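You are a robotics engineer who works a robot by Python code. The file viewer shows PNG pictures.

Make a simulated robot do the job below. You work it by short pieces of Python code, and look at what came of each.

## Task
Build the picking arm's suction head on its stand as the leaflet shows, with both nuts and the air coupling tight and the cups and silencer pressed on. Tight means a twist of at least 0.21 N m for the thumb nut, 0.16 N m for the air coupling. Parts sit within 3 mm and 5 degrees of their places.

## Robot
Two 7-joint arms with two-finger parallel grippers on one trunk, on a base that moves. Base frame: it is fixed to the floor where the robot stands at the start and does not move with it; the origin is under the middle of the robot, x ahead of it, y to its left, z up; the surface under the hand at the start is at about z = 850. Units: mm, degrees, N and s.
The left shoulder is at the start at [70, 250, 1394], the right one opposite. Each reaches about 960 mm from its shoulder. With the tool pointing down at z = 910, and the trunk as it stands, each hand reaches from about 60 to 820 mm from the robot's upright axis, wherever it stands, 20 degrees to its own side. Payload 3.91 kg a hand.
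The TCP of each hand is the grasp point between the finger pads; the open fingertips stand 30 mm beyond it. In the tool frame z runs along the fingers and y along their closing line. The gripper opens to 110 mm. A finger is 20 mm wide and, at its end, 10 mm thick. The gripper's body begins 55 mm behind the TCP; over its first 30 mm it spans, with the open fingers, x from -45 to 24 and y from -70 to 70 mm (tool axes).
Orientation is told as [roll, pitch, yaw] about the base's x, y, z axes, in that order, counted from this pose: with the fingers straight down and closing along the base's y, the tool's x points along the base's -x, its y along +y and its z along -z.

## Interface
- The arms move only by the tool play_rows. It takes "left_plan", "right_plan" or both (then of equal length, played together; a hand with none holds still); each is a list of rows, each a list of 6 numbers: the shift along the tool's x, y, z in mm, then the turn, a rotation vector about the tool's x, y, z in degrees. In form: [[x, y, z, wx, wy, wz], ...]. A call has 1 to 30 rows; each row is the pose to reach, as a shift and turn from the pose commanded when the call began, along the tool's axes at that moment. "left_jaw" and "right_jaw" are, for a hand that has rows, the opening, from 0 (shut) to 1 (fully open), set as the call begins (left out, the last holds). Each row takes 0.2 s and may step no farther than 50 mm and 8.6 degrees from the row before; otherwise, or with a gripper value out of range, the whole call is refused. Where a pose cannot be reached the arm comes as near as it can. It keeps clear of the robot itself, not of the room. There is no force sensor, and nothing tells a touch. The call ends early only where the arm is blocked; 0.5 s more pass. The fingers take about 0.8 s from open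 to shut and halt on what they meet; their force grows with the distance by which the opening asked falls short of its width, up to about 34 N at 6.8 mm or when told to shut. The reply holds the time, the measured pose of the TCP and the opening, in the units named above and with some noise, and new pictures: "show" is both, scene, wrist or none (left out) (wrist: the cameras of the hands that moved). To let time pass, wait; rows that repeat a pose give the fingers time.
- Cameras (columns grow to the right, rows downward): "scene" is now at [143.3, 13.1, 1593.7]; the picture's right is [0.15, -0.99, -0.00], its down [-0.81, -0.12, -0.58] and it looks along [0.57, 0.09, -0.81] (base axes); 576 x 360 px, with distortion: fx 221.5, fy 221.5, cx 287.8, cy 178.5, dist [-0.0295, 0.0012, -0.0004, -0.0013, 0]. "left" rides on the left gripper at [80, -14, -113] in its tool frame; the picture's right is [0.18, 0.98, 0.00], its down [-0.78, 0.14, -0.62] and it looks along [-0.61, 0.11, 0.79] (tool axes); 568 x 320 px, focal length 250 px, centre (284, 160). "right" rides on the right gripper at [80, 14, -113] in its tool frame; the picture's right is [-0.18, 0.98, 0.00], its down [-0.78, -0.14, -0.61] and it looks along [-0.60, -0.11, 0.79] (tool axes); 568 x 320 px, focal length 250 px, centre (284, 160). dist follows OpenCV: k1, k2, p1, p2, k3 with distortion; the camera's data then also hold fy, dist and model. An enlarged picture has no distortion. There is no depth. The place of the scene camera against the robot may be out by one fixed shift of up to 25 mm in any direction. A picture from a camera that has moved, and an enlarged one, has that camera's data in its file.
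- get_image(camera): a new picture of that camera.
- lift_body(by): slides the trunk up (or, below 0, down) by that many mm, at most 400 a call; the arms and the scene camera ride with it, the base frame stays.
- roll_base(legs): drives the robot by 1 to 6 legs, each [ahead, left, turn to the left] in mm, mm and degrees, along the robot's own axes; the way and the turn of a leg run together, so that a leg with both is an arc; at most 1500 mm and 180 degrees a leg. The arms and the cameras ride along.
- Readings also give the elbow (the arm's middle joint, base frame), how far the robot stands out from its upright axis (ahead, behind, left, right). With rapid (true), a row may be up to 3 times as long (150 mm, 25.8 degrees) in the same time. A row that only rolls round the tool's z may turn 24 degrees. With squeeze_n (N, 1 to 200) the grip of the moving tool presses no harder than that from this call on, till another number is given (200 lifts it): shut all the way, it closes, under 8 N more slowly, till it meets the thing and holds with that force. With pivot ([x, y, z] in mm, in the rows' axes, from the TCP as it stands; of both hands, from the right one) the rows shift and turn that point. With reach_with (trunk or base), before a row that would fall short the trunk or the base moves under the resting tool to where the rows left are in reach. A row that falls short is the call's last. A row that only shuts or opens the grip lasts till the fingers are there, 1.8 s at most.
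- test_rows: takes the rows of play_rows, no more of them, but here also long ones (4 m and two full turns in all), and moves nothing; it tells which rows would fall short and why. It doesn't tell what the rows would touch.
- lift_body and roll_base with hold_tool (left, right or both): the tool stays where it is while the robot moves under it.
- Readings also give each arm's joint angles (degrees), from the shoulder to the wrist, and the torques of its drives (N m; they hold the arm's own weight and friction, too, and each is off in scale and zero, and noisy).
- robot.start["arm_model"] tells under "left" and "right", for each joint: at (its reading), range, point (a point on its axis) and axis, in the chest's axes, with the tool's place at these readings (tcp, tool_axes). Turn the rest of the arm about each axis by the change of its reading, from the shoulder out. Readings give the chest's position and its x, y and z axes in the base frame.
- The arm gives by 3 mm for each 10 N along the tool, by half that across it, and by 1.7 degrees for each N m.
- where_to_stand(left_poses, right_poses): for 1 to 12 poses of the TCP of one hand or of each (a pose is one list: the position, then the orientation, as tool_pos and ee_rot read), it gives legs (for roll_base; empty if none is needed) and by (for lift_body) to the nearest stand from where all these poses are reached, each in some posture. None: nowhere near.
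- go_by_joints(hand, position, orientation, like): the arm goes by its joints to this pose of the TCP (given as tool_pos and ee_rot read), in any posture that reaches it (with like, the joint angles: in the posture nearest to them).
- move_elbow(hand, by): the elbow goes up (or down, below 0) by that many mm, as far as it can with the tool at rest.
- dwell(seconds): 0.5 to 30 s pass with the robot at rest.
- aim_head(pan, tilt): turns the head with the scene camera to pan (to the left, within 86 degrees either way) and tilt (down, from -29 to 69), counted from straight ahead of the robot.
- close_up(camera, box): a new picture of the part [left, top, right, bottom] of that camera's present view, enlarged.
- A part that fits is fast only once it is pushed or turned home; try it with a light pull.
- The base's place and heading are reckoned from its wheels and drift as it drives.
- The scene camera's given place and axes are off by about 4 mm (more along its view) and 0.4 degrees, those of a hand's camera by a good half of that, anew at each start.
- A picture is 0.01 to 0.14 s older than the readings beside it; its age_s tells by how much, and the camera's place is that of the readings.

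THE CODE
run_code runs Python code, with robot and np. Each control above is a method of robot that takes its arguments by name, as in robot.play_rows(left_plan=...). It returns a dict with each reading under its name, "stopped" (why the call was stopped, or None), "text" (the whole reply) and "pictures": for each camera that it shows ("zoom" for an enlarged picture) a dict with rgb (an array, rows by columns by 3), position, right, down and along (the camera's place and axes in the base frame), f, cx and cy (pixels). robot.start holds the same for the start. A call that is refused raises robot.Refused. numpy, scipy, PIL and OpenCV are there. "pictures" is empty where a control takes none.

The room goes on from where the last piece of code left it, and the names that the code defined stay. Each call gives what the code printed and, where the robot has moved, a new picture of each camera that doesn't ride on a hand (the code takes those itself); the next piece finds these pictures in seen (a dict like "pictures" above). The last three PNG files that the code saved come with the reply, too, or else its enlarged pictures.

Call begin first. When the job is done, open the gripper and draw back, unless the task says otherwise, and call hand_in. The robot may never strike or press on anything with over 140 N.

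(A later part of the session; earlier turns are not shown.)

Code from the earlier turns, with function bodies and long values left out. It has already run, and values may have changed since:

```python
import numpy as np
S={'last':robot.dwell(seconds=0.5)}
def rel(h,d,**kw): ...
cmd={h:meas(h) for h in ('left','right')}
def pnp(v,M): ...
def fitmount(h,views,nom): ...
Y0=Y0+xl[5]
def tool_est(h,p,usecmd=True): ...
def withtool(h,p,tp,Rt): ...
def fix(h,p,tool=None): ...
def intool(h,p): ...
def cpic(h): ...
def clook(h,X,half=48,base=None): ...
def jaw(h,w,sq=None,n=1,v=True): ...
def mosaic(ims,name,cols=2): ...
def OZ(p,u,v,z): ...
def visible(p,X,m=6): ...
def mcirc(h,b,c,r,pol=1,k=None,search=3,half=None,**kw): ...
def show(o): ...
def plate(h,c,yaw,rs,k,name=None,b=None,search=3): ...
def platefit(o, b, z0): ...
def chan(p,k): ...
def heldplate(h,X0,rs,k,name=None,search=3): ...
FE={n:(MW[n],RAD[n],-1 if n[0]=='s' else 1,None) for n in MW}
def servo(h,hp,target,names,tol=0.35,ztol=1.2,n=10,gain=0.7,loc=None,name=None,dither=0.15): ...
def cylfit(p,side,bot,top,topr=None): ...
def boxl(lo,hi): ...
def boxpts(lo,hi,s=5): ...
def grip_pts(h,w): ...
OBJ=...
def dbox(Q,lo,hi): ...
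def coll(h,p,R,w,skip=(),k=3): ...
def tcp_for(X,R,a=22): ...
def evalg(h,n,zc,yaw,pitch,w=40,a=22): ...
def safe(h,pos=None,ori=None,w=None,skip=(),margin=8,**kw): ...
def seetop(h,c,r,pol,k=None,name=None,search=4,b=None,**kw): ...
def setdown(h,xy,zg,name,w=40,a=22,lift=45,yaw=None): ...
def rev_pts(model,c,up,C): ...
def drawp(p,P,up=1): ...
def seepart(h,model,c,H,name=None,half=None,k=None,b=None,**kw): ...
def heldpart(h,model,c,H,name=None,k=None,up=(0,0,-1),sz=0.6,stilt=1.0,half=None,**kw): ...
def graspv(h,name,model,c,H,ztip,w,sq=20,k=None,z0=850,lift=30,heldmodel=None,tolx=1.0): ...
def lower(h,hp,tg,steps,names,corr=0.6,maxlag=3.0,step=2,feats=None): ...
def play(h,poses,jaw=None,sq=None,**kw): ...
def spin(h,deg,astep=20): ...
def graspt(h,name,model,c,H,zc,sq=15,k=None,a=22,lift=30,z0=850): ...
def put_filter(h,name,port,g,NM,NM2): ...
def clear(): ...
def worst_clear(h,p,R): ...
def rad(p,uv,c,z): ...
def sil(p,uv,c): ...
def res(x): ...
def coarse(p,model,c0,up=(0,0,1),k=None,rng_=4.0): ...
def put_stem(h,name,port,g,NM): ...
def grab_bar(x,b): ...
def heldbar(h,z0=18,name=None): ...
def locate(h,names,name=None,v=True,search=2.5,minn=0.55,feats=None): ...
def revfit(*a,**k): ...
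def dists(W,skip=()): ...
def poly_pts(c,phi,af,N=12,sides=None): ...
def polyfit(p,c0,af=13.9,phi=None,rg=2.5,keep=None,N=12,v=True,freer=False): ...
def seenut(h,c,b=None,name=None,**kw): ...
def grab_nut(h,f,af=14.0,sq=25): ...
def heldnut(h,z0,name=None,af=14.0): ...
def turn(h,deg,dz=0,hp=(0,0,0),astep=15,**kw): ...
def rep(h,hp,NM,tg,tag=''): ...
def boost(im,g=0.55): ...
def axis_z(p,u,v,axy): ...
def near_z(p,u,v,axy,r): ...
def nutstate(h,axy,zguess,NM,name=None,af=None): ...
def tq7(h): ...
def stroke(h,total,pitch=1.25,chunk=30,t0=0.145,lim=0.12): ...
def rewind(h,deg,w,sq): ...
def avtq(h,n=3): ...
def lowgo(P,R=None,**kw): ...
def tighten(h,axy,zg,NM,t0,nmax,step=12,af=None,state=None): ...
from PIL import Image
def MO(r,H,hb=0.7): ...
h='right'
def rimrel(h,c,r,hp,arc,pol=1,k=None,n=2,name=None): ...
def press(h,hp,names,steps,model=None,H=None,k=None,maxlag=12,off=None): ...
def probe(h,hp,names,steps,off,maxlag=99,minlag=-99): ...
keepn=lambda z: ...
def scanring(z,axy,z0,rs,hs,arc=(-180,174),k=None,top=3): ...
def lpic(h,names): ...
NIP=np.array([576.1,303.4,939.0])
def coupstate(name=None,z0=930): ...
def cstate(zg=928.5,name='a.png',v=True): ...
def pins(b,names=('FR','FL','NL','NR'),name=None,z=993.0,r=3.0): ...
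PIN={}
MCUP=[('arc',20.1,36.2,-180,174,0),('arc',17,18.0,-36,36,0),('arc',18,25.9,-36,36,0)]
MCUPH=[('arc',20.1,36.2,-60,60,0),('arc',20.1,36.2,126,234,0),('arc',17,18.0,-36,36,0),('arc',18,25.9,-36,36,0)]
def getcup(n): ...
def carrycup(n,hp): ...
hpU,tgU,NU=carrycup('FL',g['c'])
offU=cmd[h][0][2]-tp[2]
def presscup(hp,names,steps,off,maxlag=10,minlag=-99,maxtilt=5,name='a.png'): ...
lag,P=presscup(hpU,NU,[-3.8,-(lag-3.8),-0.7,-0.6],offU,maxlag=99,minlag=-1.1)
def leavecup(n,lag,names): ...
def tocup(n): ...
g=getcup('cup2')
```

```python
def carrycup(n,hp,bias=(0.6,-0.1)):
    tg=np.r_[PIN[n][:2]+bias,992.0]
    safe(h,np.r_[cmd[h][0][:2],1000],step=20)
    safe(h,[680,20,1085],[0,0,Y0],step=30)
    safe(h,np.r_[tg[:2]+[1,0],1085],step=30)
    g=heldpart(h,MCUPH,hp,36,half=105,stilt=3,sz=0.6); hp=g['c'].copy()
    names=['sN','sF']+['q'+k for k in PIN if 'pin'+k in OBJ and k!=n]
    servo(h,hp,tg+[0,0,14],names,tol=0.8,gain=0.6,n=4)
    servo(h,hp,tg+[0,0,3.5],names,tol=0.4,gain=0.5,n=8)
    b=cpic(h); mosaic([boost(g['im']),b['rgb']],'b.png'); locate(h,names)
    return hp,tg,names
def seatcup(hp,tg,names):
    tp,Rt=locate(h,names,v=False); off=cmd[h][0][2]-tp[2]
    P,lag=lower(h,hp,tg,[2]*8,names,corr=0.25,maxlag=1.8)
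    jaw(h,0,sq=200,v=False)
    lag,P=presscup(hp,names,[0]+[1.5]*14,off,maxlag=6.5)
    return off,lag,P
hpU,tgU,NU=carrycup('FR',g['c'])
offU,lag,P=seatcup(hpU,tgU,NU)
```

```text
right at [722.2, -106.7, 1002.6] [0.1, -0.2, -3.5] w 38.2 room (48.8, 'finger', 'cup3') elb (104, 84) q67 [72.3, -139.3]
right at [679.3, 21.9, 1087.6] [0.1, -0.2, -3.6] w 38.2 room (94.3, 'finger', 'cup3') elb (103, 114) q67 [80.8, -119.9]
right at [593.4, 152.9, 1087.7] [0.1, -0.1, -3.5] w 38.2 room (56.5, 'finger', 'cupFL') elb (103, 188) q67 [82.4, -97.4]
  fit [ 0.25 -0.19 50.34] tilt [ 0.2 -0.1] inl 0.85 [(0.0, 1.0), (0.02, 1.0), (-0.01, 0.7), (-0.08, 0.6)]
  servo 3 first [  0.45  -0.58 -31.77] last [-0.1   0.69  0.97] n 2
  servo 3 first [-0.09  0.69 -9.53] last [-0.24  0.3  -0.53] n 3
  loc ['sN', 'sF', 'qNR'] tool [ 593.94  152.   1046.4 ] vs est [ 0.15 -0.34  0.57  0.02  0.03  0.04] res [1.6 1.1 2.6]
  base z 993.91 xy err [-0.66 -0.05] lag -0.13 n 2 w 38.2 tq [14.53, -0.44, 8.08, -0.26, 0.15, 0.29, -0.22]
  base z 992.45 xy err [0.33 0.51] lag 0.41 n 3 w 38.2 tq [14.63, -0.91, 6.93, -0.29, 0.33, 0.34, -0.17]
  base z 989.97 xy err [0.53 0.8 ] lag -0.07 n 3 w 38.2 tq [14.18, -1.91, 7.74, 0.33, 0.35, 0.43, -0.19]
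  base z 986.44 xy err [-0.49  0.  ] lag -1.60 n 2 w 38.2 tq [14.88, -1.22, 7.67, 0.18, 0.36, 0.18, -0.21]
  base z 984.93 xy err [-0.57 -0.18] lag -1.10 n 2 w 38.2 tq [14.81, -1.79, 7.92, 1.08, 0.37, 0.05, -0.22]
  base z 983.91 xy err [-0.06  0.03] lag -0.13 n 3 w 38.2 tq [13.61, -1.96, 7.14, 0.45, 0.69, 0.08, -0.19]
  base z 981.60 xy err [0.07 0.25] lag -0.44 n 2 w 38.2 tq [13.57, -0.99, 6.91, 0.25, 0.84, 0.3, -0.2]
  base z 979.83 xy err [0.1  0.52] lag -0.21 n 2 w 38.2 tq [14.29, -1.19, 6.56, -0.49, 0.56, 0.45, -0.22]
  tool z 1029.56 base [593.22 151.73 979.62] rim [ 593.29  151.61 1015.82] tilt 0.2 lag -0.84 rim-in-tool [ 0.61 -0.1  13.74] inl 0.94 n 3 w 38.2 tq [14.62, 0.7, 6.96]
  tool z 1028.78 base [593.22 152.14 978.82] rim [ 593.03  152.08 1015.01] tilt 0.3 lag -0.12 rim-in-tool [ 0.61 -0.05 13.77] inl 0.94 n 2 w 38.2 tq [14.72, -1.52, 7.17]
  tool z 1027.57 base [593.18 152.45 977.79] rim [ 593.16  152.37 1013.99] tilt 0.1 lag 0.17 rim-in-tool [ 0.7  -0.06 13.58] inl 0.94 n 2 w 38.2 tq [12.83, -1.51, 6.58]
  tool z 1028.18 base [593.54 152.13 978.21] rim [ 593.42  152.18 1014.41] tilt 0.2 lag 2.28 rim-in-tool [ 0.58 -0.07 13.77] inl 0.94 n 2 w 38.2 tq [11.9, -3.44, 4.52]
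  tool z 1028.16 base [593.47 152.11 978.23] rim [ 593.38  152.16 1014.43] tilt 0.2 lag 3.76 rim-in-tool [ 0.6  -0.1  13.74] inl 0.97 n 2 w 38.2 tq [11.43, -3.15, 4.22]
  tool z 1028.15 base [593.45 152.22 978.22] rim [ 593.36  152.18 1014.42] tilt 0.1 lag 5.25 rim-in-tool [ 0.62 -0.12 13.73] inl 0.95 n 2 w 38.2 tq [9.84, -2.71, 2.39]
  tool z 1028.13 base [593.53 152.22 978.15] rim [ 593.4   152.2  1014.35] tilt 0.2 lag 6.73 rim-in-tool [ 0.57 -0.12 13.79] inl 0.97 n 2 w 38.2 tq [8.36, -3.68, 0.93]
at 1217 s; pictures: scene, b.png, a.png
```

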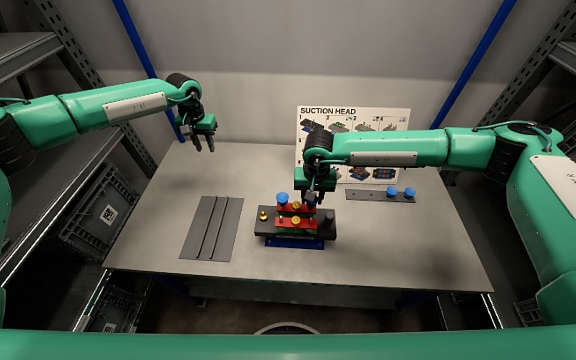

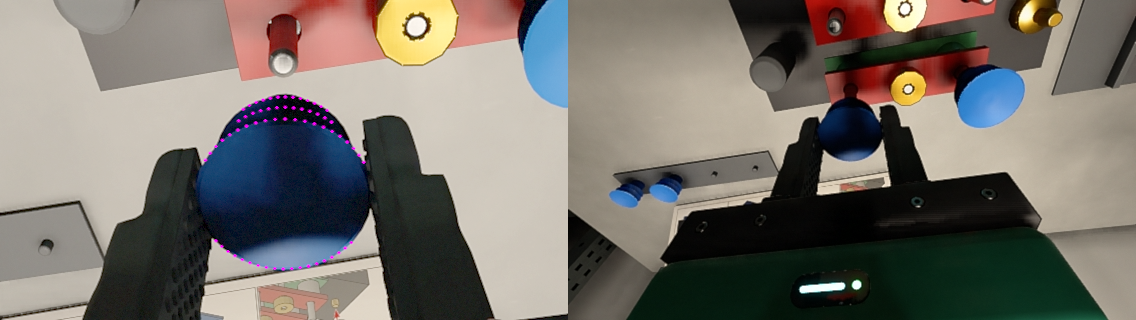

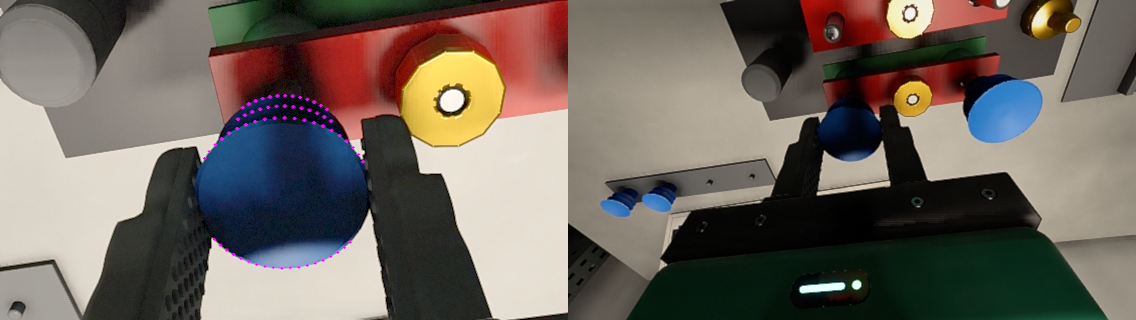

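```python
lag,P=presscup(hpU,NU,[-3.5,-(lag-3.5+0.5),-0.7,-0.6],offU,maxlag=99,minlag=-1.7)
```

```text
tool z 1028.00 base [593.57 152.15 978.03] rim [ 593.46  152.18 1014.23] tilt 0.2 lag 3.10 rim-in-tool [ 0.59 -0.09 13.77] inl 0.94 n 2 w 38.2 tq [11.8, -0.12, 4.13]
  tool z 1028.24 base [593.52 152.14 978.5 ] rim [ 593.55  152.18 1014.7 ] tilt 0.1 lag -0.39 rim-in-tool [ 0.72 -0.04 13.54] inl 0.95 n 2 w 38.2 tq [13.41, -1.92, 5.95]
  tool z 1028.14 base [593.78 152.23 978.24] rim [ 593.66  152.16 1014.44] tilt 0.2 lag -1.19 rim-in-tool [ 0.63 -0.09 13.7 ] inl 0.97 n 2 w 38.2 tq [14.74, -1.29, 7.72]
  tool z 1028.13 base [593.84 152.15 978.12] rim [ 593.73  152.17 1014.32] tilt 0.2 lag -1.80 rim-in-tool [ 0.54 -0.08 13.81] inl 0.92 n 2 w 38.2 tq [14.1, -1.52, 7.18]
at 1219 s; pictures: scene, a.png
```

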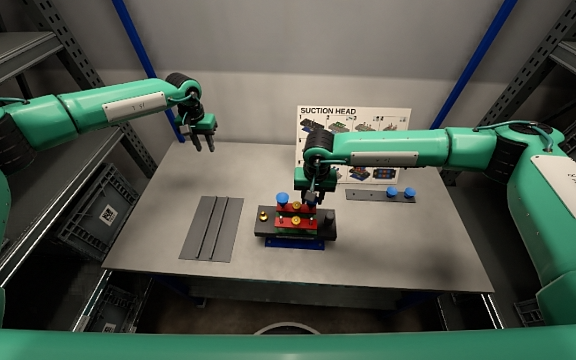

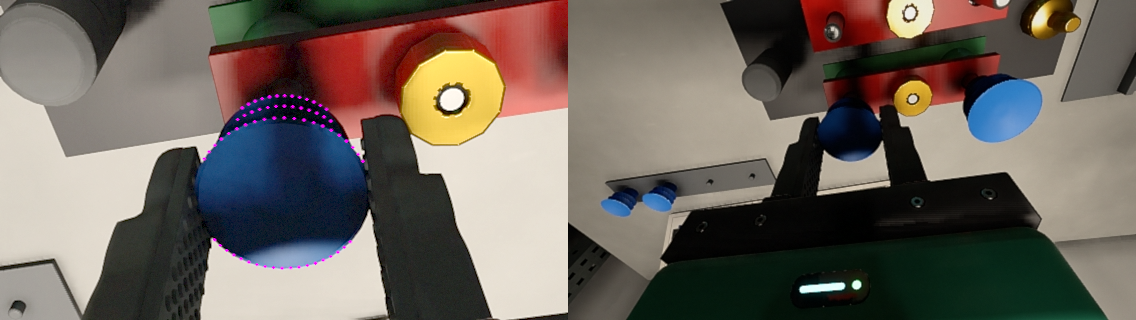

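```python
def mtq(n=3):
    t=[S['last'][h+'_joint torques']]
    for i in range(n-1): t.append(play(h,[cmd[h]])[h+'_joint torques'])
    return np.mean(t,0)
for i in range(3):
    lag,P=presscup(hpU,NU,[-0.6],offU,maxlag=99); t=mtq(); print(t)
    if t[0]+t[2]>14.5+7.4+2.4 or P[2]>979.2: break
```

```text
tool z 1028.18 base [593.79 152.21 978.21] rim [ 593.64  152.15 1014.41] tilt 0.3 lag -2.35 rim-in-tool [ 0.6  -0.09 13.77] inl 0.97 n 2 w 38.2 tq [15.07, -1.38, 9.0]
[14.7  -1.54  8.32  2.44  1.26  0.28 -0.14]
  tool z 1028.19 base [593.6  152.23 978.33] rim [ 593.52  152.21 1014.53] tilt 0.1 lag -2.94 rim-in-tool [ 0.67 -0.04 13.66] inl 0.92 n 2 w 38.2 tq [16.07, -0.69, 7.83]
[15.73 -1.14  8.41  2.44  1.32  0.43 -0.11]
  tool z 1028.22 base [593.85 152.23 978.11] rim [ 593.64  152.14 1014.31] tilt 0.4 lag -3.51 rim-in-tool [ 0.5  -0.1  13.92] inl 0.95 n 2 w 38.2 tq [15.86, -1.79, 9.66]
[15.9  -2.21  9.    2.74  1.35  0.37 -0.2 ]
at 1222 s; pictures: scene, a.png
```

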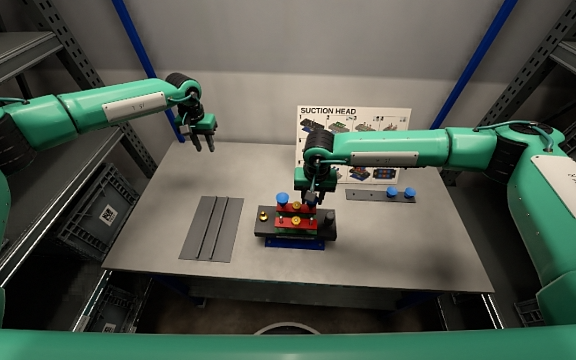

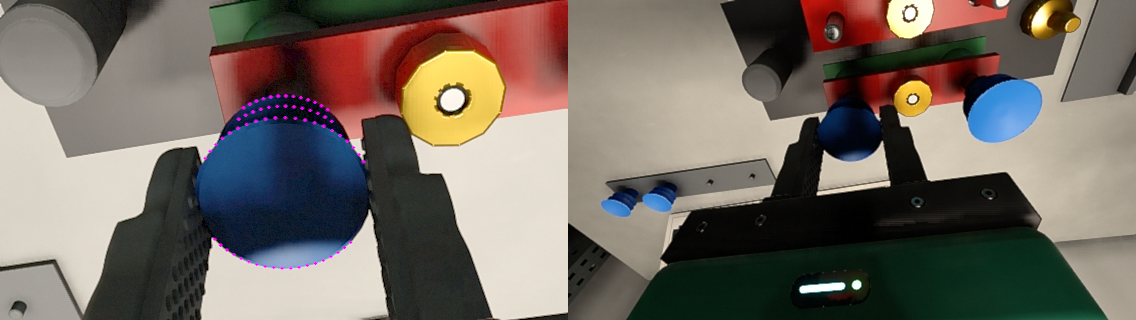

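```python
leavecup('FR',lag+1.3,NU)
tocup('cup3'); g=getcup('cup3')
```

```text
loc ['sF', 'qNR'] tool [ 593.44  152.15 1088.46] vs est [-0.13 -0.52 -0.01 -0.01  0.02  0.08] res [0.8 0.9]
  fit [593.72 151.91 978.19] tilt [0.26 0.05] inl 0.99 [(-0.02, 1.0), (-0.04, 1.0), (-0.03, 0.9)]
  cup FR base [593.72 151.91 978.19] vs pin [ 0.73 -0.44] tilt [0.26 0.05]
right at [677.6, 20.2, 1089.1] [0.0, 0.1, -3.6] w 53.8 room (39.6, 'finger', 'cupFR') elb (104, 113) q67 [81.0, -119.9]
right at [713.7, -177.6, 1002.7] [0.0, 0.1, -3.6] w 53.8 room (83.3, 'finger', 'cup3') elb (104, 51) q67 [71.3, -146.9]
right at [715.8, -175.8, 951.9] [0.0, 0.2, -3.6] w 53.8 room (35.6, 'finger', 'cup4') elb (103, 65) q67 [66.8, -148.1]
  fit [ 717.47 -176.14  853.77] tilt [-0.  0.] inl 0.93 [(0.07, 0.9), (0.0, 1.0), (0.01, 0.8)]
right at [715.5, -177.9, 926.8] [0.0, 0.1, -3.6] w 53.8 room (16.1, 'finger', 'cup4') elb (103, 74) q67 [64.6, -149.0]
  fit [ 716.53 -177.16  853.89] tilt [-0.  0.] inl 0.98 [(0.04, 1.0), (-0.05, 1.0), (0.11, 0.8)]
  offset in tool [-0.94  0.85 23.06]
right at [717.0, -176.1, 903.9] [0.0, 0.1, -3.6] w 53.8 room (13.1, 'finger', 'cup4') elb (103, 79) q67 [62.8, -149.9]
  fit [ 716.2  -176.41  853.75] tilt [-0.  0.] inl 0.85 [(0.07, 1.0), (0.14, 0.6), (-0.06, 1.0), (0.07, 0.9)]
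  offset in tool [ 1.17 -0.15 -0.27]
  fit [ 716.97 -176.    854.07] tilt [-0.  0.] inl 1.0 [(0.01, 1.0), (-0.01, 1.0), (-0.06, 1.0), (0.07, 1.0)]
  offset in tool [-0.82 -0.53  1.15]
  fit [ 717.6  -177.09  854.28] tilt [ 0. -0.] inl 1.0 [(0.0, 1.0), (-0.14, 1.0), (-0.13, 1.0), (0.0, 1.0)]
  offset in tool [0.04 0.03 1.76]
  width 38.5
  fit [-0.    0.02 50.78] tilt [0.54 0.37] inl 0.97 [(-0.01, 1.0), (-0.0, 1.0), (-0.07, 0.9), (-0.01, 0.9)]
  before [-0.04  0.   51.49] held [-0.    0.02 50.78] [ 0.01 -0.01 -1.  ]
at 1238 s; pictures: scene, b.png, a.png
```

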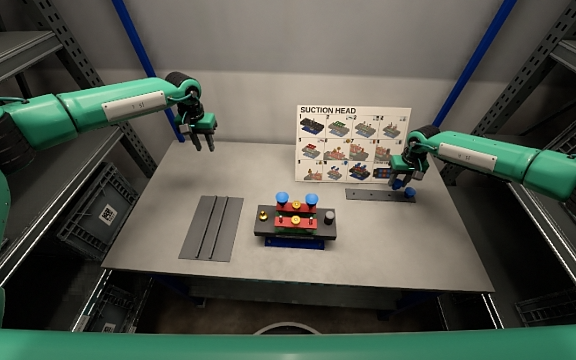

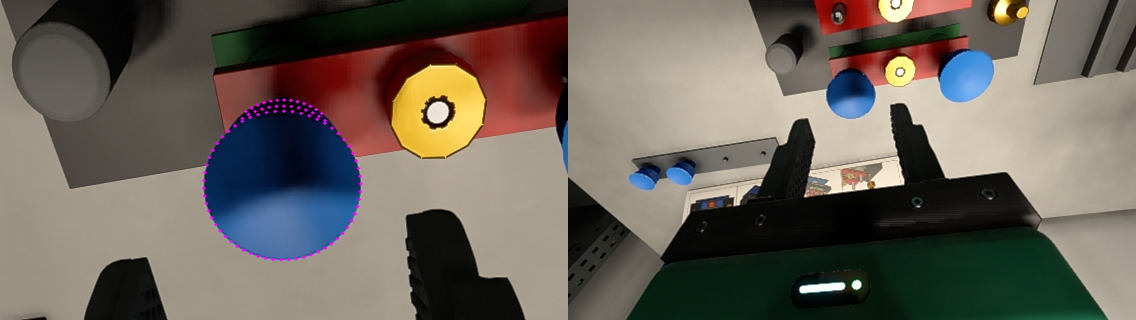

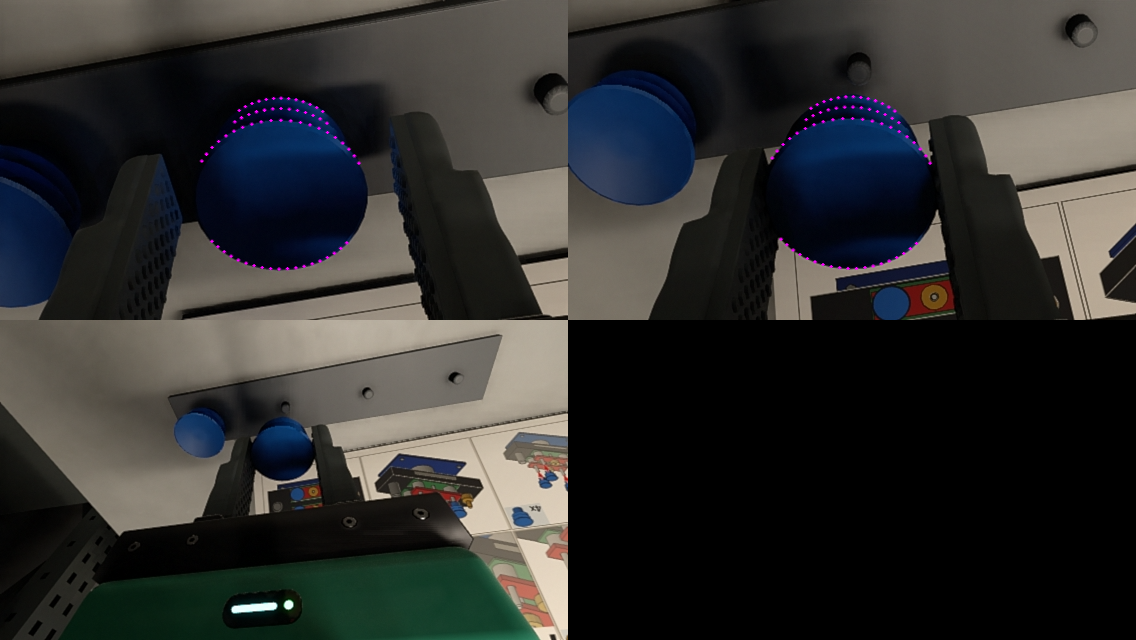

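```python
hpU,tgU,NU=carrycup('NL',g['c'],bias=(0.6,-0.2))
if S['nloc']>=1:
    offU,lag,P=seatcup(hpU,tgU,NU)
```

```text
right at [716.8, -176.1, 1006.2] [0.1, 0.3, -3.6] w 38.5 room (49.0, 'finger', 'cup4') elb (103, 56) q67 [71.7, -147.6]
right at [676.7, 22.4, 1086.1] [0.1, -0.1, -3.5] w 38.5 room (93.3, 'finger', 'cup4') elb (103, 117) q67 [80.8, -119.5]
right at [547.2, 246.8, 1087.1] [0.0, -0.2, -3.5] w 38.5 room (40.0, 'finger', 'cupFL') elb (105, 270) q67 [84.3, -85.4]
  fit [ 0.33  0.25 50.18] tilt [0.44 0.64] inl 0.97 [(0.01, 1.0), (-0.06, 1.0), (-0.13, 0.9), (0.0, 0.9)]
  servo 4 first [ -0.32  -1.09 -30.13] last [ 0.03 -0.14  0.44] n 1
  servo 8 first [  0.03  -0.14 -10.06] last [-0.27 -0.6   0.16] n 1
  loc ['sN'] tool [ 546.01  246.03 1045.52] vs est [-0.25  0.05 -0.12  0.    0.   -0.  ] res [0.1]
  base z 992.58 xy err [-0.45  0.59] lag -0.76 n 1 w 38.5 tq [13.6, -1.95, 8.03, 0.9, 0.25, 0.17, -0.05]
  base z 991.01 xy err [-1.01  0.59] lag -0.34 n 1 w 38.5 tq [14.21, -2.0, 8.04, -0.03, 0.23, 0.33, -0.11]
  base z 990.11 xy err [0.37 0.24] lag 0.76 n 1 w 38.5 tq [14.58, -2.94, 7.64, 0.8, 0.26, 0.24, -0.18]
  base z 986.71 xy err [-0.43 -0.24] lag -0.64 n 1 w 38.5 tq [14.43, -1.52, 7.11, 1.14, 0.25, 0.23, -0.2]
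  base z 984.77 xy err [-0.27  0.27] lag -0.57 n 1 w 38.5 tq [14.3, -1.65, 7.11, 1.27, 0.44, 0.26, -0.22]
  base z 983.46 xy err [ 0.12 -0.05] lag 0.12 n 1 w 38.5 tq [14.47, -2.3, 7.09, -0.25, 0.34, 0.37, -0.21]
  base z 981.65 xy err [0.22 0.04] lag 0.31 n 1 w 38.5 tq [14.63, -1.68, 6.33, 1.65, 0.92, 0.29, -0.18]
  base z 978.84 xy err [-0.26  0.36] lag -0.51 n 1 w 38.5 tq [14.49, -3.34, 7.45, 0.76, 0.29, 0.14, -0.25]
  tool z 1029.01 base [545.37 245.1  979.93] rim [ 545.04  245.12 1016.13] tilt 0.5 lag -0.51 rim-in-tool [ 1.09  0.01 12.88] inl 0.97 n 1 w 38.2 tq [15.73, -2.42, 7.7]
  tool z 1026.83 base [545.49 244.67 977.86] rim [ 545.26  244.78 1014.06] tilt 0.4 lag -1.20 rim-in-tool [ 1.14  0.03 12.77] inl 0.94 n 1 w 37.9 tq [14.56, -3.25, 8.19]
  tool z 1027.04 base [545.37 244.87 978.01] rim [ 545.03  244.95 1014.21] tilt 0.5 lag 0.51 rim-in-tool [ 1.1   0.01 12.82] inl 0.92 n 1 w 37.9 tq [13.47, -2.52, 6.19]
  tool z 1027.10 base [545.07 244.89 978.23] rim [ 544.95  245.03 1014.43] tilt 0.3 lag 2.07 rim-in-tool [ 1.22  0.04 12.66] inl 0.95 n 1 w 37.9 tq [12.3, -2.46, 4.12]
  tool z 1027.10 base [545.17 244.92 978.08] rim [ 545.05  244.98 1014.28] tilt 0.2 lag 3.58 rim-in-tool [ 1.13 -0.03 12.82] inl 0.92 n 1 w 37.9 tq [11.79, -2.36, 4.19]
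  tool z 1027.10 base [545.11 244.95 978.16] rim [ 545.03  245.04 1014.36] tilt 0.2 lag 5.07 rim-in-tool [ 1.17  0.01 12.74] inl 0.92 n 1 w 37.9 tq [10.6, -1.96, 3.26]
  tool z 1027.10 base [545.23 244.98 978.06] rim [ 545.09  245.   1014.26] tilt 0.2 lag 6.58 rim-in-tool [ 1.11 -0.03 12.84] inl 0.92 n 1 w 37.9 tq [10.48, -2.7, 2.69]
at 1259 s; pictures: scene, b.png, a.png
```

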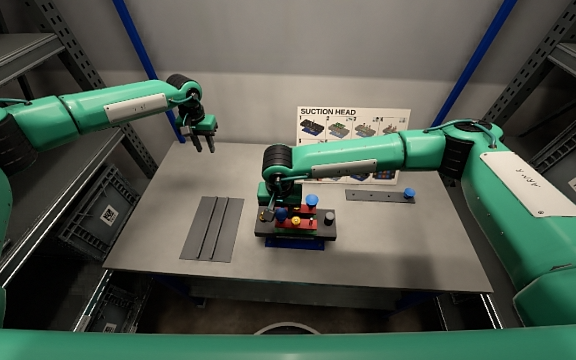

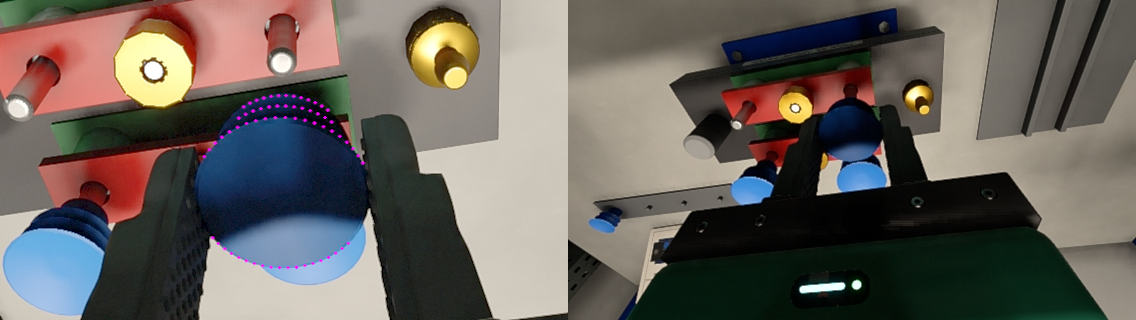

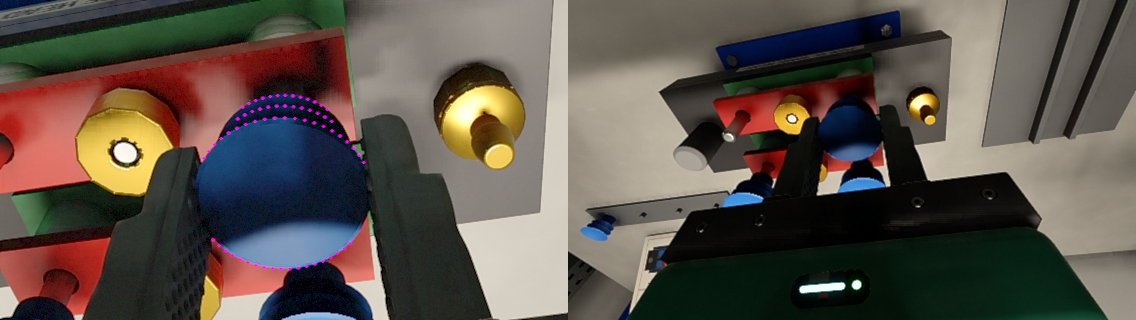

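```python
def pullcup(hp,names,off,lag,free,start=-1.2,lim=-2.9):
    lag,P0=presscup(hp,names,[-3.5,-(lag-3.5-start)],off,maxlag=99)
    for i in range(4):
        lag,P=presscup(hp,names,[-0.6],off,maxlag=99); t=mtq(); print(t)
        if t[0]+t[2]>free+2.4 or P[2]>979.2 or lag<lim: break
    return lag,P
lag,P=pullcup(hpU,NU,offU,lag,14.4+7.4,start=-0.8)
```

```text
tool z 1027.10 base [545.21 244.96 978.06] rim [ 545.07  245.02 1014.26] tilt 0.2 lag 3.08 rim-in-tool [ 1.11 -0.   12.84] inl 0.92 n 1 w 37.9 tq [11.95, -1.81, 3.66]
  tool z 1028.67 base [545.15 245.53 979.68] rim [ 544.99  245.44 1015.88] tilt 0.3 lag 0.77 rim-in-tool [ 1.14 -0.02 12.79] inl 0.98 n 1 w 37.9 tq [13.09, -2.17, 5.81]
  tool z 1028.68 base [545.25 245.53 979.61] rim [ 545.06  245.47 1015.81] tilt 0.3 lag 0.17 rim-in-tool [ 1.09  0.03 12.87] inl 0.95 n 1 w 37.9 tq [14.55, -3.1, 7.05]
[14.1  -3.01  7.16  1.86  1.22  0.53 -0.18]
at 1261 s; pictures: scene, a.png
```

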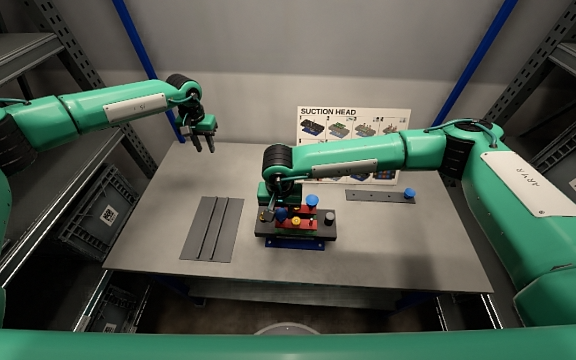

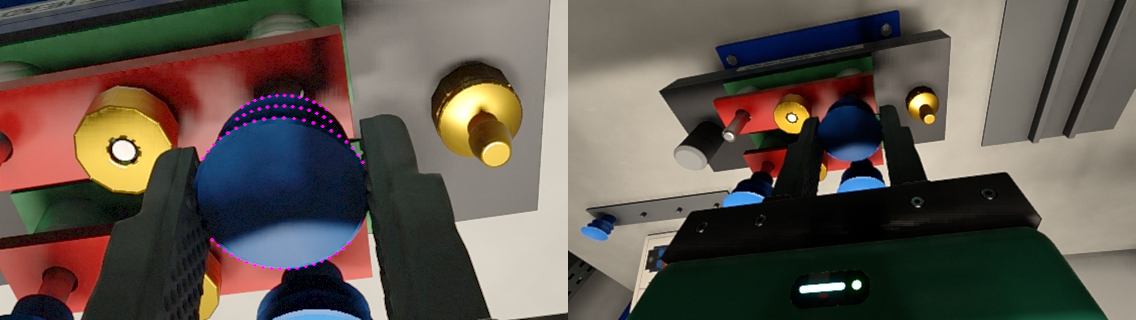

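```python
for i in range(4):
    lag,P=presscup(hpU,NU,[-0.8],offU,maxlag=99); t=mtq(); print(t)
    if t[0]+t[2]>21.8+2.4 or P[2]>982: break
s=robot.close_up(camera='scene',box=[255,185,325,245])['pictures']['zoom']['rgb']; Image.fromarray(s).resize((s.shape[1]*2,s.shape[0]*2),Image.LANCZOS).save('b.png')
```

```text
tool z 1028.26 base [545.33 245.28 979.21] rim [ 545.17  245.28 1015.41] tilt 0.2 lag -1.04 rim-in-tool [ 1.11 -0.   12.85] inl 0.92 n 1 w 37.9 tq [14.06, -2.89, 7.21]
[13.79 -2.91  7.04  2.01  1.21  0.44 -0.16]
  tool z 1028.37 base [545.41 245.25 979.15] rim [ 545.16  245.34 1015.35] tilt 0.4 lag -1.74 rim-in-tool [ 1.02 -0.   13.02] inl 0.97 n 1 w 37.9 tq [15.27, -2.16, 8.0]
[14.66 -2.7   7.89  2.22  1.27  0.57 -0.15]
  tool z 1028.50 base [545.32 245.41 979.31] rim [ 545.06  245.36 1015.51] tilt 0.4 lag -2.40 rim-in-tool [ 1.02 -0.02 12.99] inl 0.91 n 1 w 37.9 tq [15.82, -2.3, 9.26]
[15.1  -2.72  8.93  3.35  1.33  0.55 -0.17]
  tool z 1028.59 base [545.3  245.4  979.35] rim [ 544.99  245.36 1015.55] tilt 0.5 lag -3.11 rim-in-tool [ 1.   -0.05 13.04] inl 0.95 n 1 w 37.9 tq [14.72, -3.47, 8.34]
[14.97 -2.98  8.02  3.16  1.27  0.62 -0.15]
at 1265 s; pictures: scene, a.png, b.png
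```

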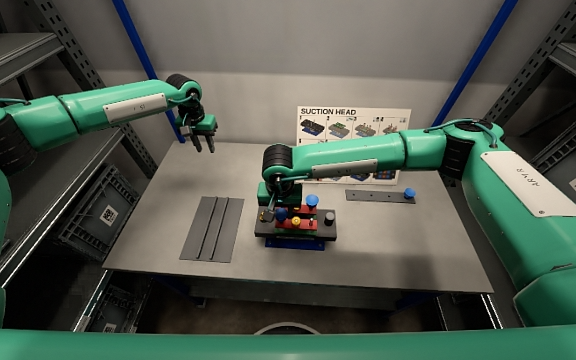

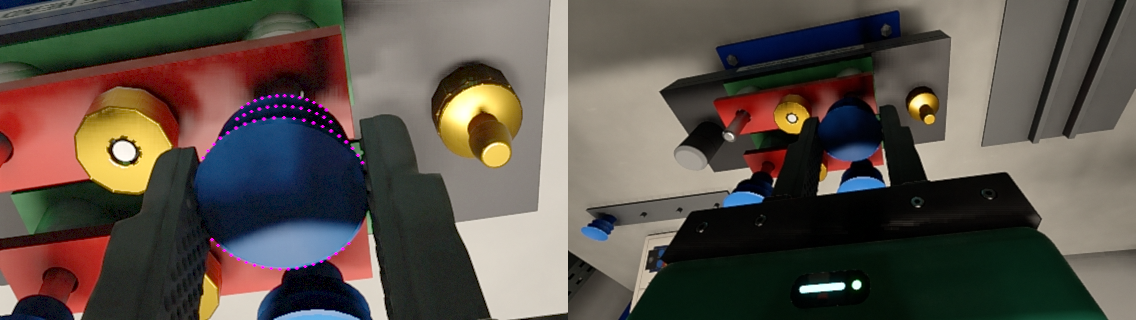

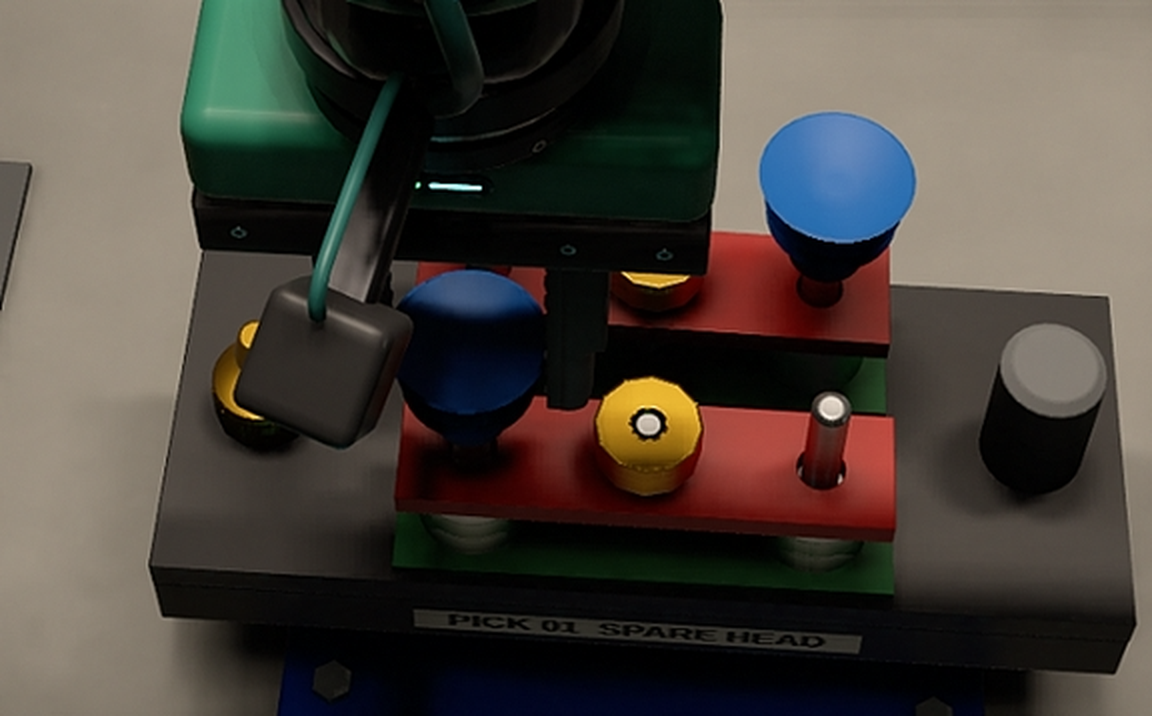

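```python
def marks():
    b=cpic(h); tp,Rt=b['tool']; out=[]
    for c,r,pol in ((FE['sN'][0],3.15,-1),(np.r_[NIP[:2],964.4],3.9,0),(FE['qNR'][0],3.33,-1)):
        o,z=mcirc(h,b,c,r,pol,None,search=2.5)
        if o is None: out+=[np.nan]*2; continue
        d=Rt.T@(o['c']-b['position']); out+=list(d[:2]/d[2]*160)
    return np.round(out,2), S['last'][h+'_tool_pos']
print(marks())
for dz in (2.3,3,3,3,-3,-3,-2,-1.2,-1,-0.8):
    rel(h,[0,0,-dz],step=2,v=False); lag+=dz; t=S['last'][h+'_joint torques']; print(round(lag,1),*marks(),round(t[0]+t[2],1))
mosaic([cpic(h)['rgb']],'a.png')
```

```text
(array([ -78.36,  -58.24,  -96.61,   39.24,  -85.41, -111.1 ]), [546.9, 245.4, 1028.4])
-0.8 [ -78.38  -58.24  -96.63   39.2   -85.55 -111.05] [546.9, 245.4, 1028.4] 19.9
2.2 [ -78.38  -58.25  -96.62   39.2   -85.57 -111.05] [546.9, 245.5, 1028.4] 16.2
5.2 [ -78.36  -58.27  -96.62   39.17  -85.51 -111.09] [546.8, 245.5, 1028.4] 11.7
8.2 [ -78.36  -58.29  -96.6    39.17  -85.57 -111.1 ] [546.8, 245.5, 1028.4] 7.7
5.2 [ -78.34  -58.3   -96.61   39.17  -85.51 -111.11] [546.8, 245.5, 1028.4] 13.1
2.2 [ -78.37  -58.3   -96.65   39.18  -85.53 -111.09] [546.8, 245.5, 1028.4] 17.7
0.2 [ -78.4   -58.28  -96.66   39.17  -85.56 -111.11] [546.8, 245.5, 1028.4] 21.0
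-1.0 [ -78.41  -58.28  -96.7    39.17  -85.57 -111.09] [546.8, 245.5, 1028.4] 22.2
-2.0 [ -78.43  -58.27  -96.72   39.18  -85.59 -111.06] [546.9, 245.5, 1028.4] 25.1
-2.8 [ -78.42  -58.26  -96.78   39.24  -85.52 -111.08] [546.9, 245.5, 1028.4] 27.1
at 1270 s; pictures: scene, a.png
```

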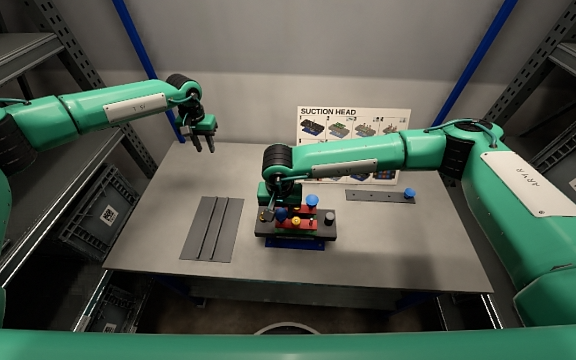

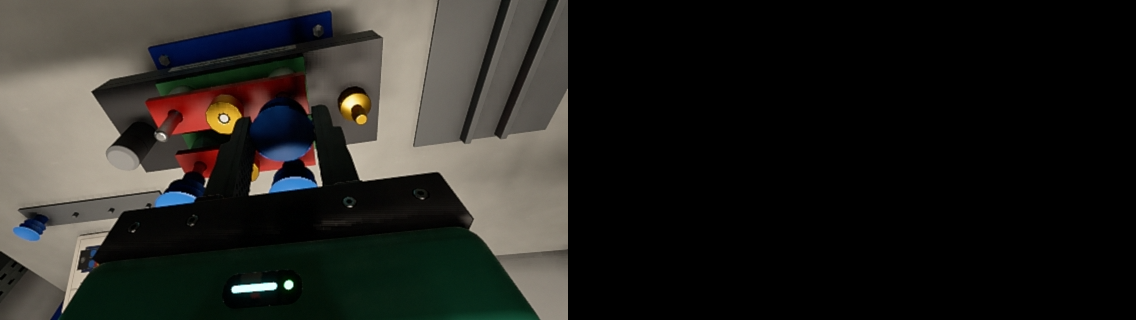

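```python
leavecup('NL',lag+0.8,NU)
tocup('cup4'); g=getcup('cup4')
```

```text
loc ['sN', 'sF'] tool [ 544.52  245.49 1087.37] vs est [ 0.66  0.28  0.19  0.   -0.02 -0.02] res [0.5 0.4]
  fit [545.19 245.19 978.99] tilt [ 0.23 -0.4 ] inl 0.95 [(-0.02, 0.9), (-0.03, 0.9), (-0.03, 1.0)]
  cup NL base [545.19 245.19 978.99] vs pin [ 0.34 -0.51] tilt [ 0.23 -0.4 ]
right at [677.8, 21.1, 1089.8] [-0.2, 0.3, -3.6] w 53.9 room (40.3, 'finger', 'cupFR') elb (106, 116) q67 [81.4, -119.7]
right at [707.4, -247.4, 1004.3] [-0.1, 0.3, -3.6] w 53.9 room (83.3, 'finger', 'cup4') elb (104, 30) q67 [71.3, -155.8]
right at [708.9, -248.0, 953.8] [-0.1, 0.3, -3.6] w 53.9 room (69.9, 'finger', 'table') elb (104, 45) q67 [66.0, -157.3]
  fit [ 712.73 -246.41  854.15] tilt [0. 0.] inl 0.97 [(-0.01, 1.0), (-0.08, 1.0), (0.06, 0.9)]
right at [711.8, -247.1, 924.8] [-0.1, 0.3, -3.6] w 53.9 room (65.0, 'finger', 'leaflet') elb (104, 55) q67 [63.6, -158.4]
  fit [ 712.76 -246.91  853.96] tilt [-0.  0.] inl 0.95 [(-0.03, 1.0), (-0.03, 1.0), (0.12, 0.8)]
  offset in tool [-1.01  0.88 21.07]
right at [712.0, -245.3, 904.3] [-0.1, 0.3, -3.6] w 53.9 room (54.1, 'finger', 'leaflet') elb (104, 65) q67 [61.9, -159.1]
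  fit [ 712.36 -246.5   853.74] tilt [-0.  0.] inl 0.97 [(0.06, 1.0), (0.14, 1.0), (-0.06, 1.0), (0.07, 0.9)]
  offset in tool [ 0.14 -1.16 -0.81]
  fit [ 712.49 -246.68  853.74] tilt [-0.  0.] inl 1.0 [(0.06, 1.0), (0.13, 1.0), (-0.06, 1.0), (0.08, 1.0)]
  offset in tool [ 0.31 -0.73 -0.34]
  width 38.2
  fit [-1.22 -0.47 50.55] tilt [ 0.55 -0.51] inl 0.98 [(0.0, 1.0), (0.01, 1.0), (-0.0, 0.9), (-0.0, 1.0)]
  before [ 0.06  0.   49.93] held [-1.22 -0.47 50.55] [ 0.01  0.01 -1.  ]
at 1287 s; pictures: scene, b.png, a.png
```

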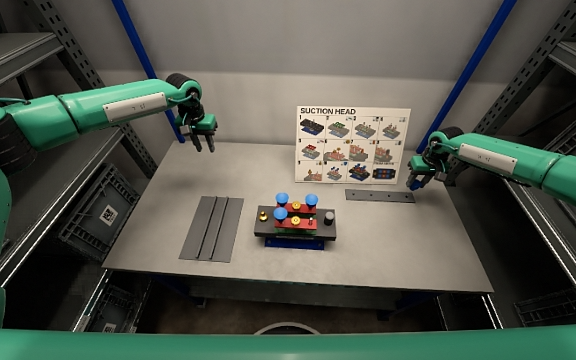

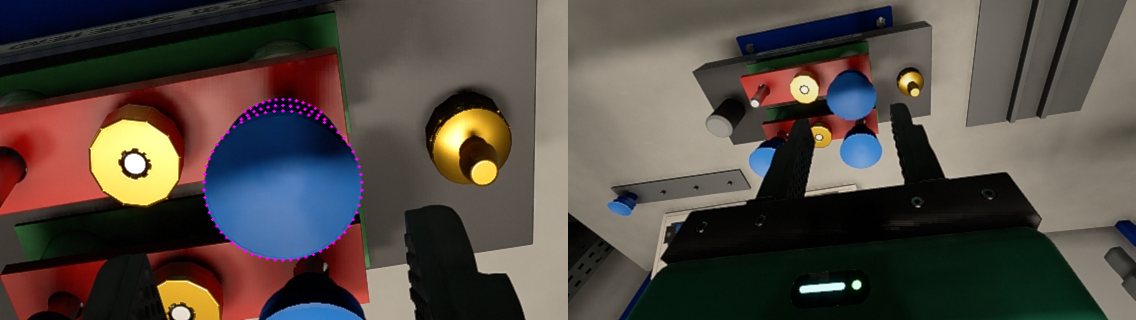

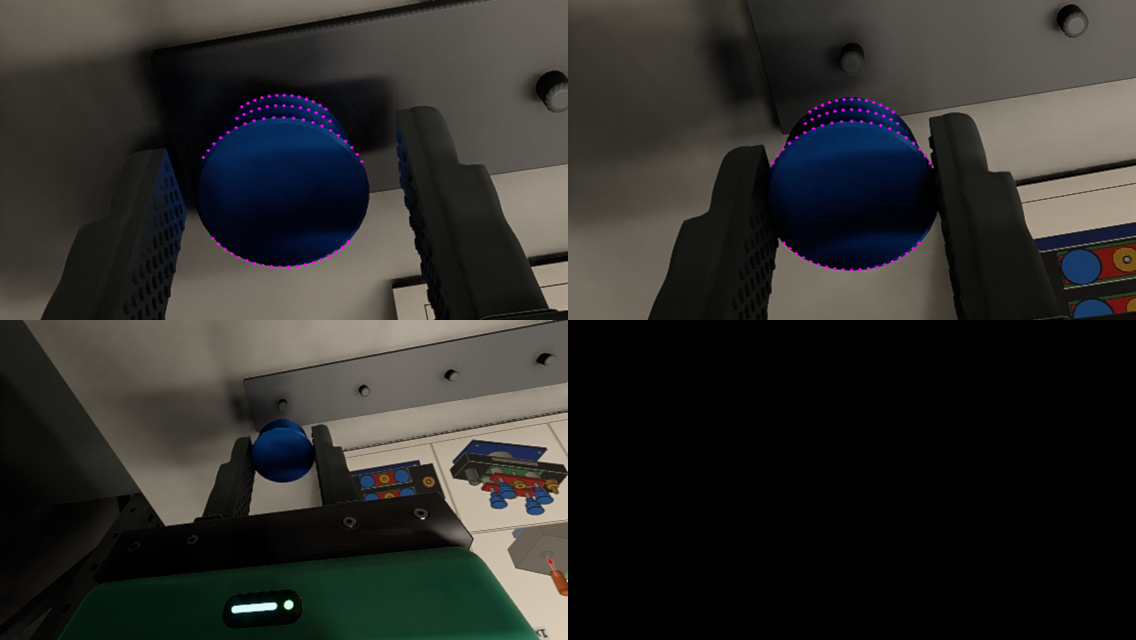

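```python
safe(h,[718,-110,985],step=25)
hpU,tgU,NU=carrycup('NR',g['c'],bias=(0.5,-0.2))
if S['nloc']>=1:
    offU,lag,P=seatcup(hpU,tgU,NU)
```

```text
right at [716.7, -109.4, 988.6] [-0.1, 0.2, -3.6] w 38.2 room (74.5, 'finger', 'table') elb (106, 81) q67 [70.9, -139.2]
right at [715.3, -109.9, 1002.5] [0.0, 0.2, -3.6] w 38.2 room (98.2, 'finger', 'leaflet') elb (106, 81) q67 [72.2, -138.9]
right at [679.1, 19.3, 1087.9] [0.0, 0.2, -3.6] w 38.2 room (107.4, 'finger', 'leaflet') elb (106, 116) q67 [80.7, -120.3]
right at [538.6, 154.9, 1088.0] [-0.1, 0.2, -3.6] w 38.2 room (40.0, 'finger', 'cupFR') elb (106, 177) q67 [83.8, -89.8]
  fit [-1.22 -0.4  50.31] tilt [ 0.66 -0.4 ] inl 0.95 [(0.01, 1.0), (0.0, 1.0), (-0.07, 0.9), (0.0, 0.8)]
  servo 3 first [ -0.29   0.25 -31.75] last [-0.1  -0.05  0.41] n 1
  servo 8 first [ -0.1   -0.05 -10.09] last [-0.1  -0.39  1.35] n 1
  loc ['sN'] tool [ 538.46  155.99 1044.45] vs est [ 0.17  0.9   0.17  0.01 -0.   -0.  ] res [0.2]
  base z 993.48 xy err [-0.1  -0.64] lag 1.33 n 1 w 38.2 tq [13.57, -1.38, 7.31, 0.53, 0.25, 0.33, -0.08]
  base z 991.30 xy err [-0.32  0.03] lag 1.15 n 1 w 38.2 tq [12.97, -0.18, 6.91, 0.73, 0.28, 0.29, -0.2]
  base z 989.89 xy err [-0.34  0.54] lag 1.75 n 1 w 38.2 tq [13.6, 0.13, 7.4, 0.91, 0.35, 0.23, -0.16]
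  base z 986.31 xy err [-0.69 -0.03] lag 0.16 n 1 w 38.2 tq [13.12, 0.19, 7.46, 0.93, 0.56, 0.5, -0.26]
  base z 986.58 xy err [-0.03 -0.19] lag 2.43 n 1 w 38.2 tq [13.49, -1.08, 5.87, 1.82, 0.7, 0.32, -0.08]
  contact
  tool z 1036.93 base [539.8  155.27 987.18] rim [ 538.88  155.53 1023.37] tilt 1.5 lag 2.49 rim-in-tool [-0.53  0.05 13.57] inl 0.94 n 1 w 37.9 tq [13.34, 0.69, 7.1]
  tool z 1035.13 base [540.04 155.79 985.39] rim [ 539.17  155.97 1021.58] tilt 1.4 lag 2.18 rim-in-tool [-0.54  0.05 13.56] inl 0.92 n 1 w 37.9 tq [13.96, -0.77, 7.29]
  tool z 1033.21 base [540.18 155.1  983.38] rim [ 539.31  155.47 1019.57] tilt 1.5 lag 1.76 rim-in-tool [-0.59  0.04 13.64] inl 0.89 n 1 w 37.9 tq [14.13, -0.67, 7.12]
  tool z 1033.57 base [539.23 155.29 983.88] rim [ 538.35  155.71 1020.07] tilt 1.5 lag 3.62 rim-in-tool [-0.52  0.02 13.5 ] inl 0.98 n 1 w 37.9 tq [13.14, -1.06, 6.32]
  tool z 1029.98 base [540.28 155.43 980.27] rim [ 539.36  155.69 1016.46] tilt 1.5 lag 1.53 rim-in-tool [-0.52  0.05 13.53] inl 0.94 n 1 w 37.9 tq [13.32, 0.76, 7.45]
  tool z 1028.27 base [539.8  155.28 978.71] rim [ 538.95  155.73 1014.9 ] tilt 1.5 lag 1.32 rim-in-tool [-0.47  0.   13.37] inl 0.94 n 1 w 37.9 tq [13.14, -0.33, 6.29]
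  tool z 1027.93 base [539.54 155.19 978.54] rim [ 538.76  155.64 1014.73] tilt 1.4 lag 2.48 rim-in-tool [-0.37  0.03 13.2 ] inl 0.91 n 1 w 37.9 tq [11.52, -2.55, 5.27]
  tool z 1028.02 base [540.02 155.36 978.24] rim [ 539.15  155.55 1014.43] tilt 1.4 lag 4.07 rim-in-tool [-0.59 -0.02 13.59] inl 0.94 n 1 w 37.9 tq [11.19, -1.61, 4.52]
  tool z 1028.03 base [539.74 155.18 978.46] rim [ 539.    155.57 1014.65] tilt 1.3 lag 5.58 rim-in-tool [-0.45 -0.03 13.39] inl 0.95 n 1 w 37.9 tq [10.8, -1.98, 4.02]
  tool z 1028.01 base [539.64 155.39 978.55] rim [ 538.96  155.62 1014.74] tilt 1.1 lag 7.07 rim-in-tool [-0.4  -0.01 13.27] inl 0.94 n 1 w 37.9 tq [9.64, -2.67, 2.66]
at 1307 s; pictures: scene, b.png, a.png
```

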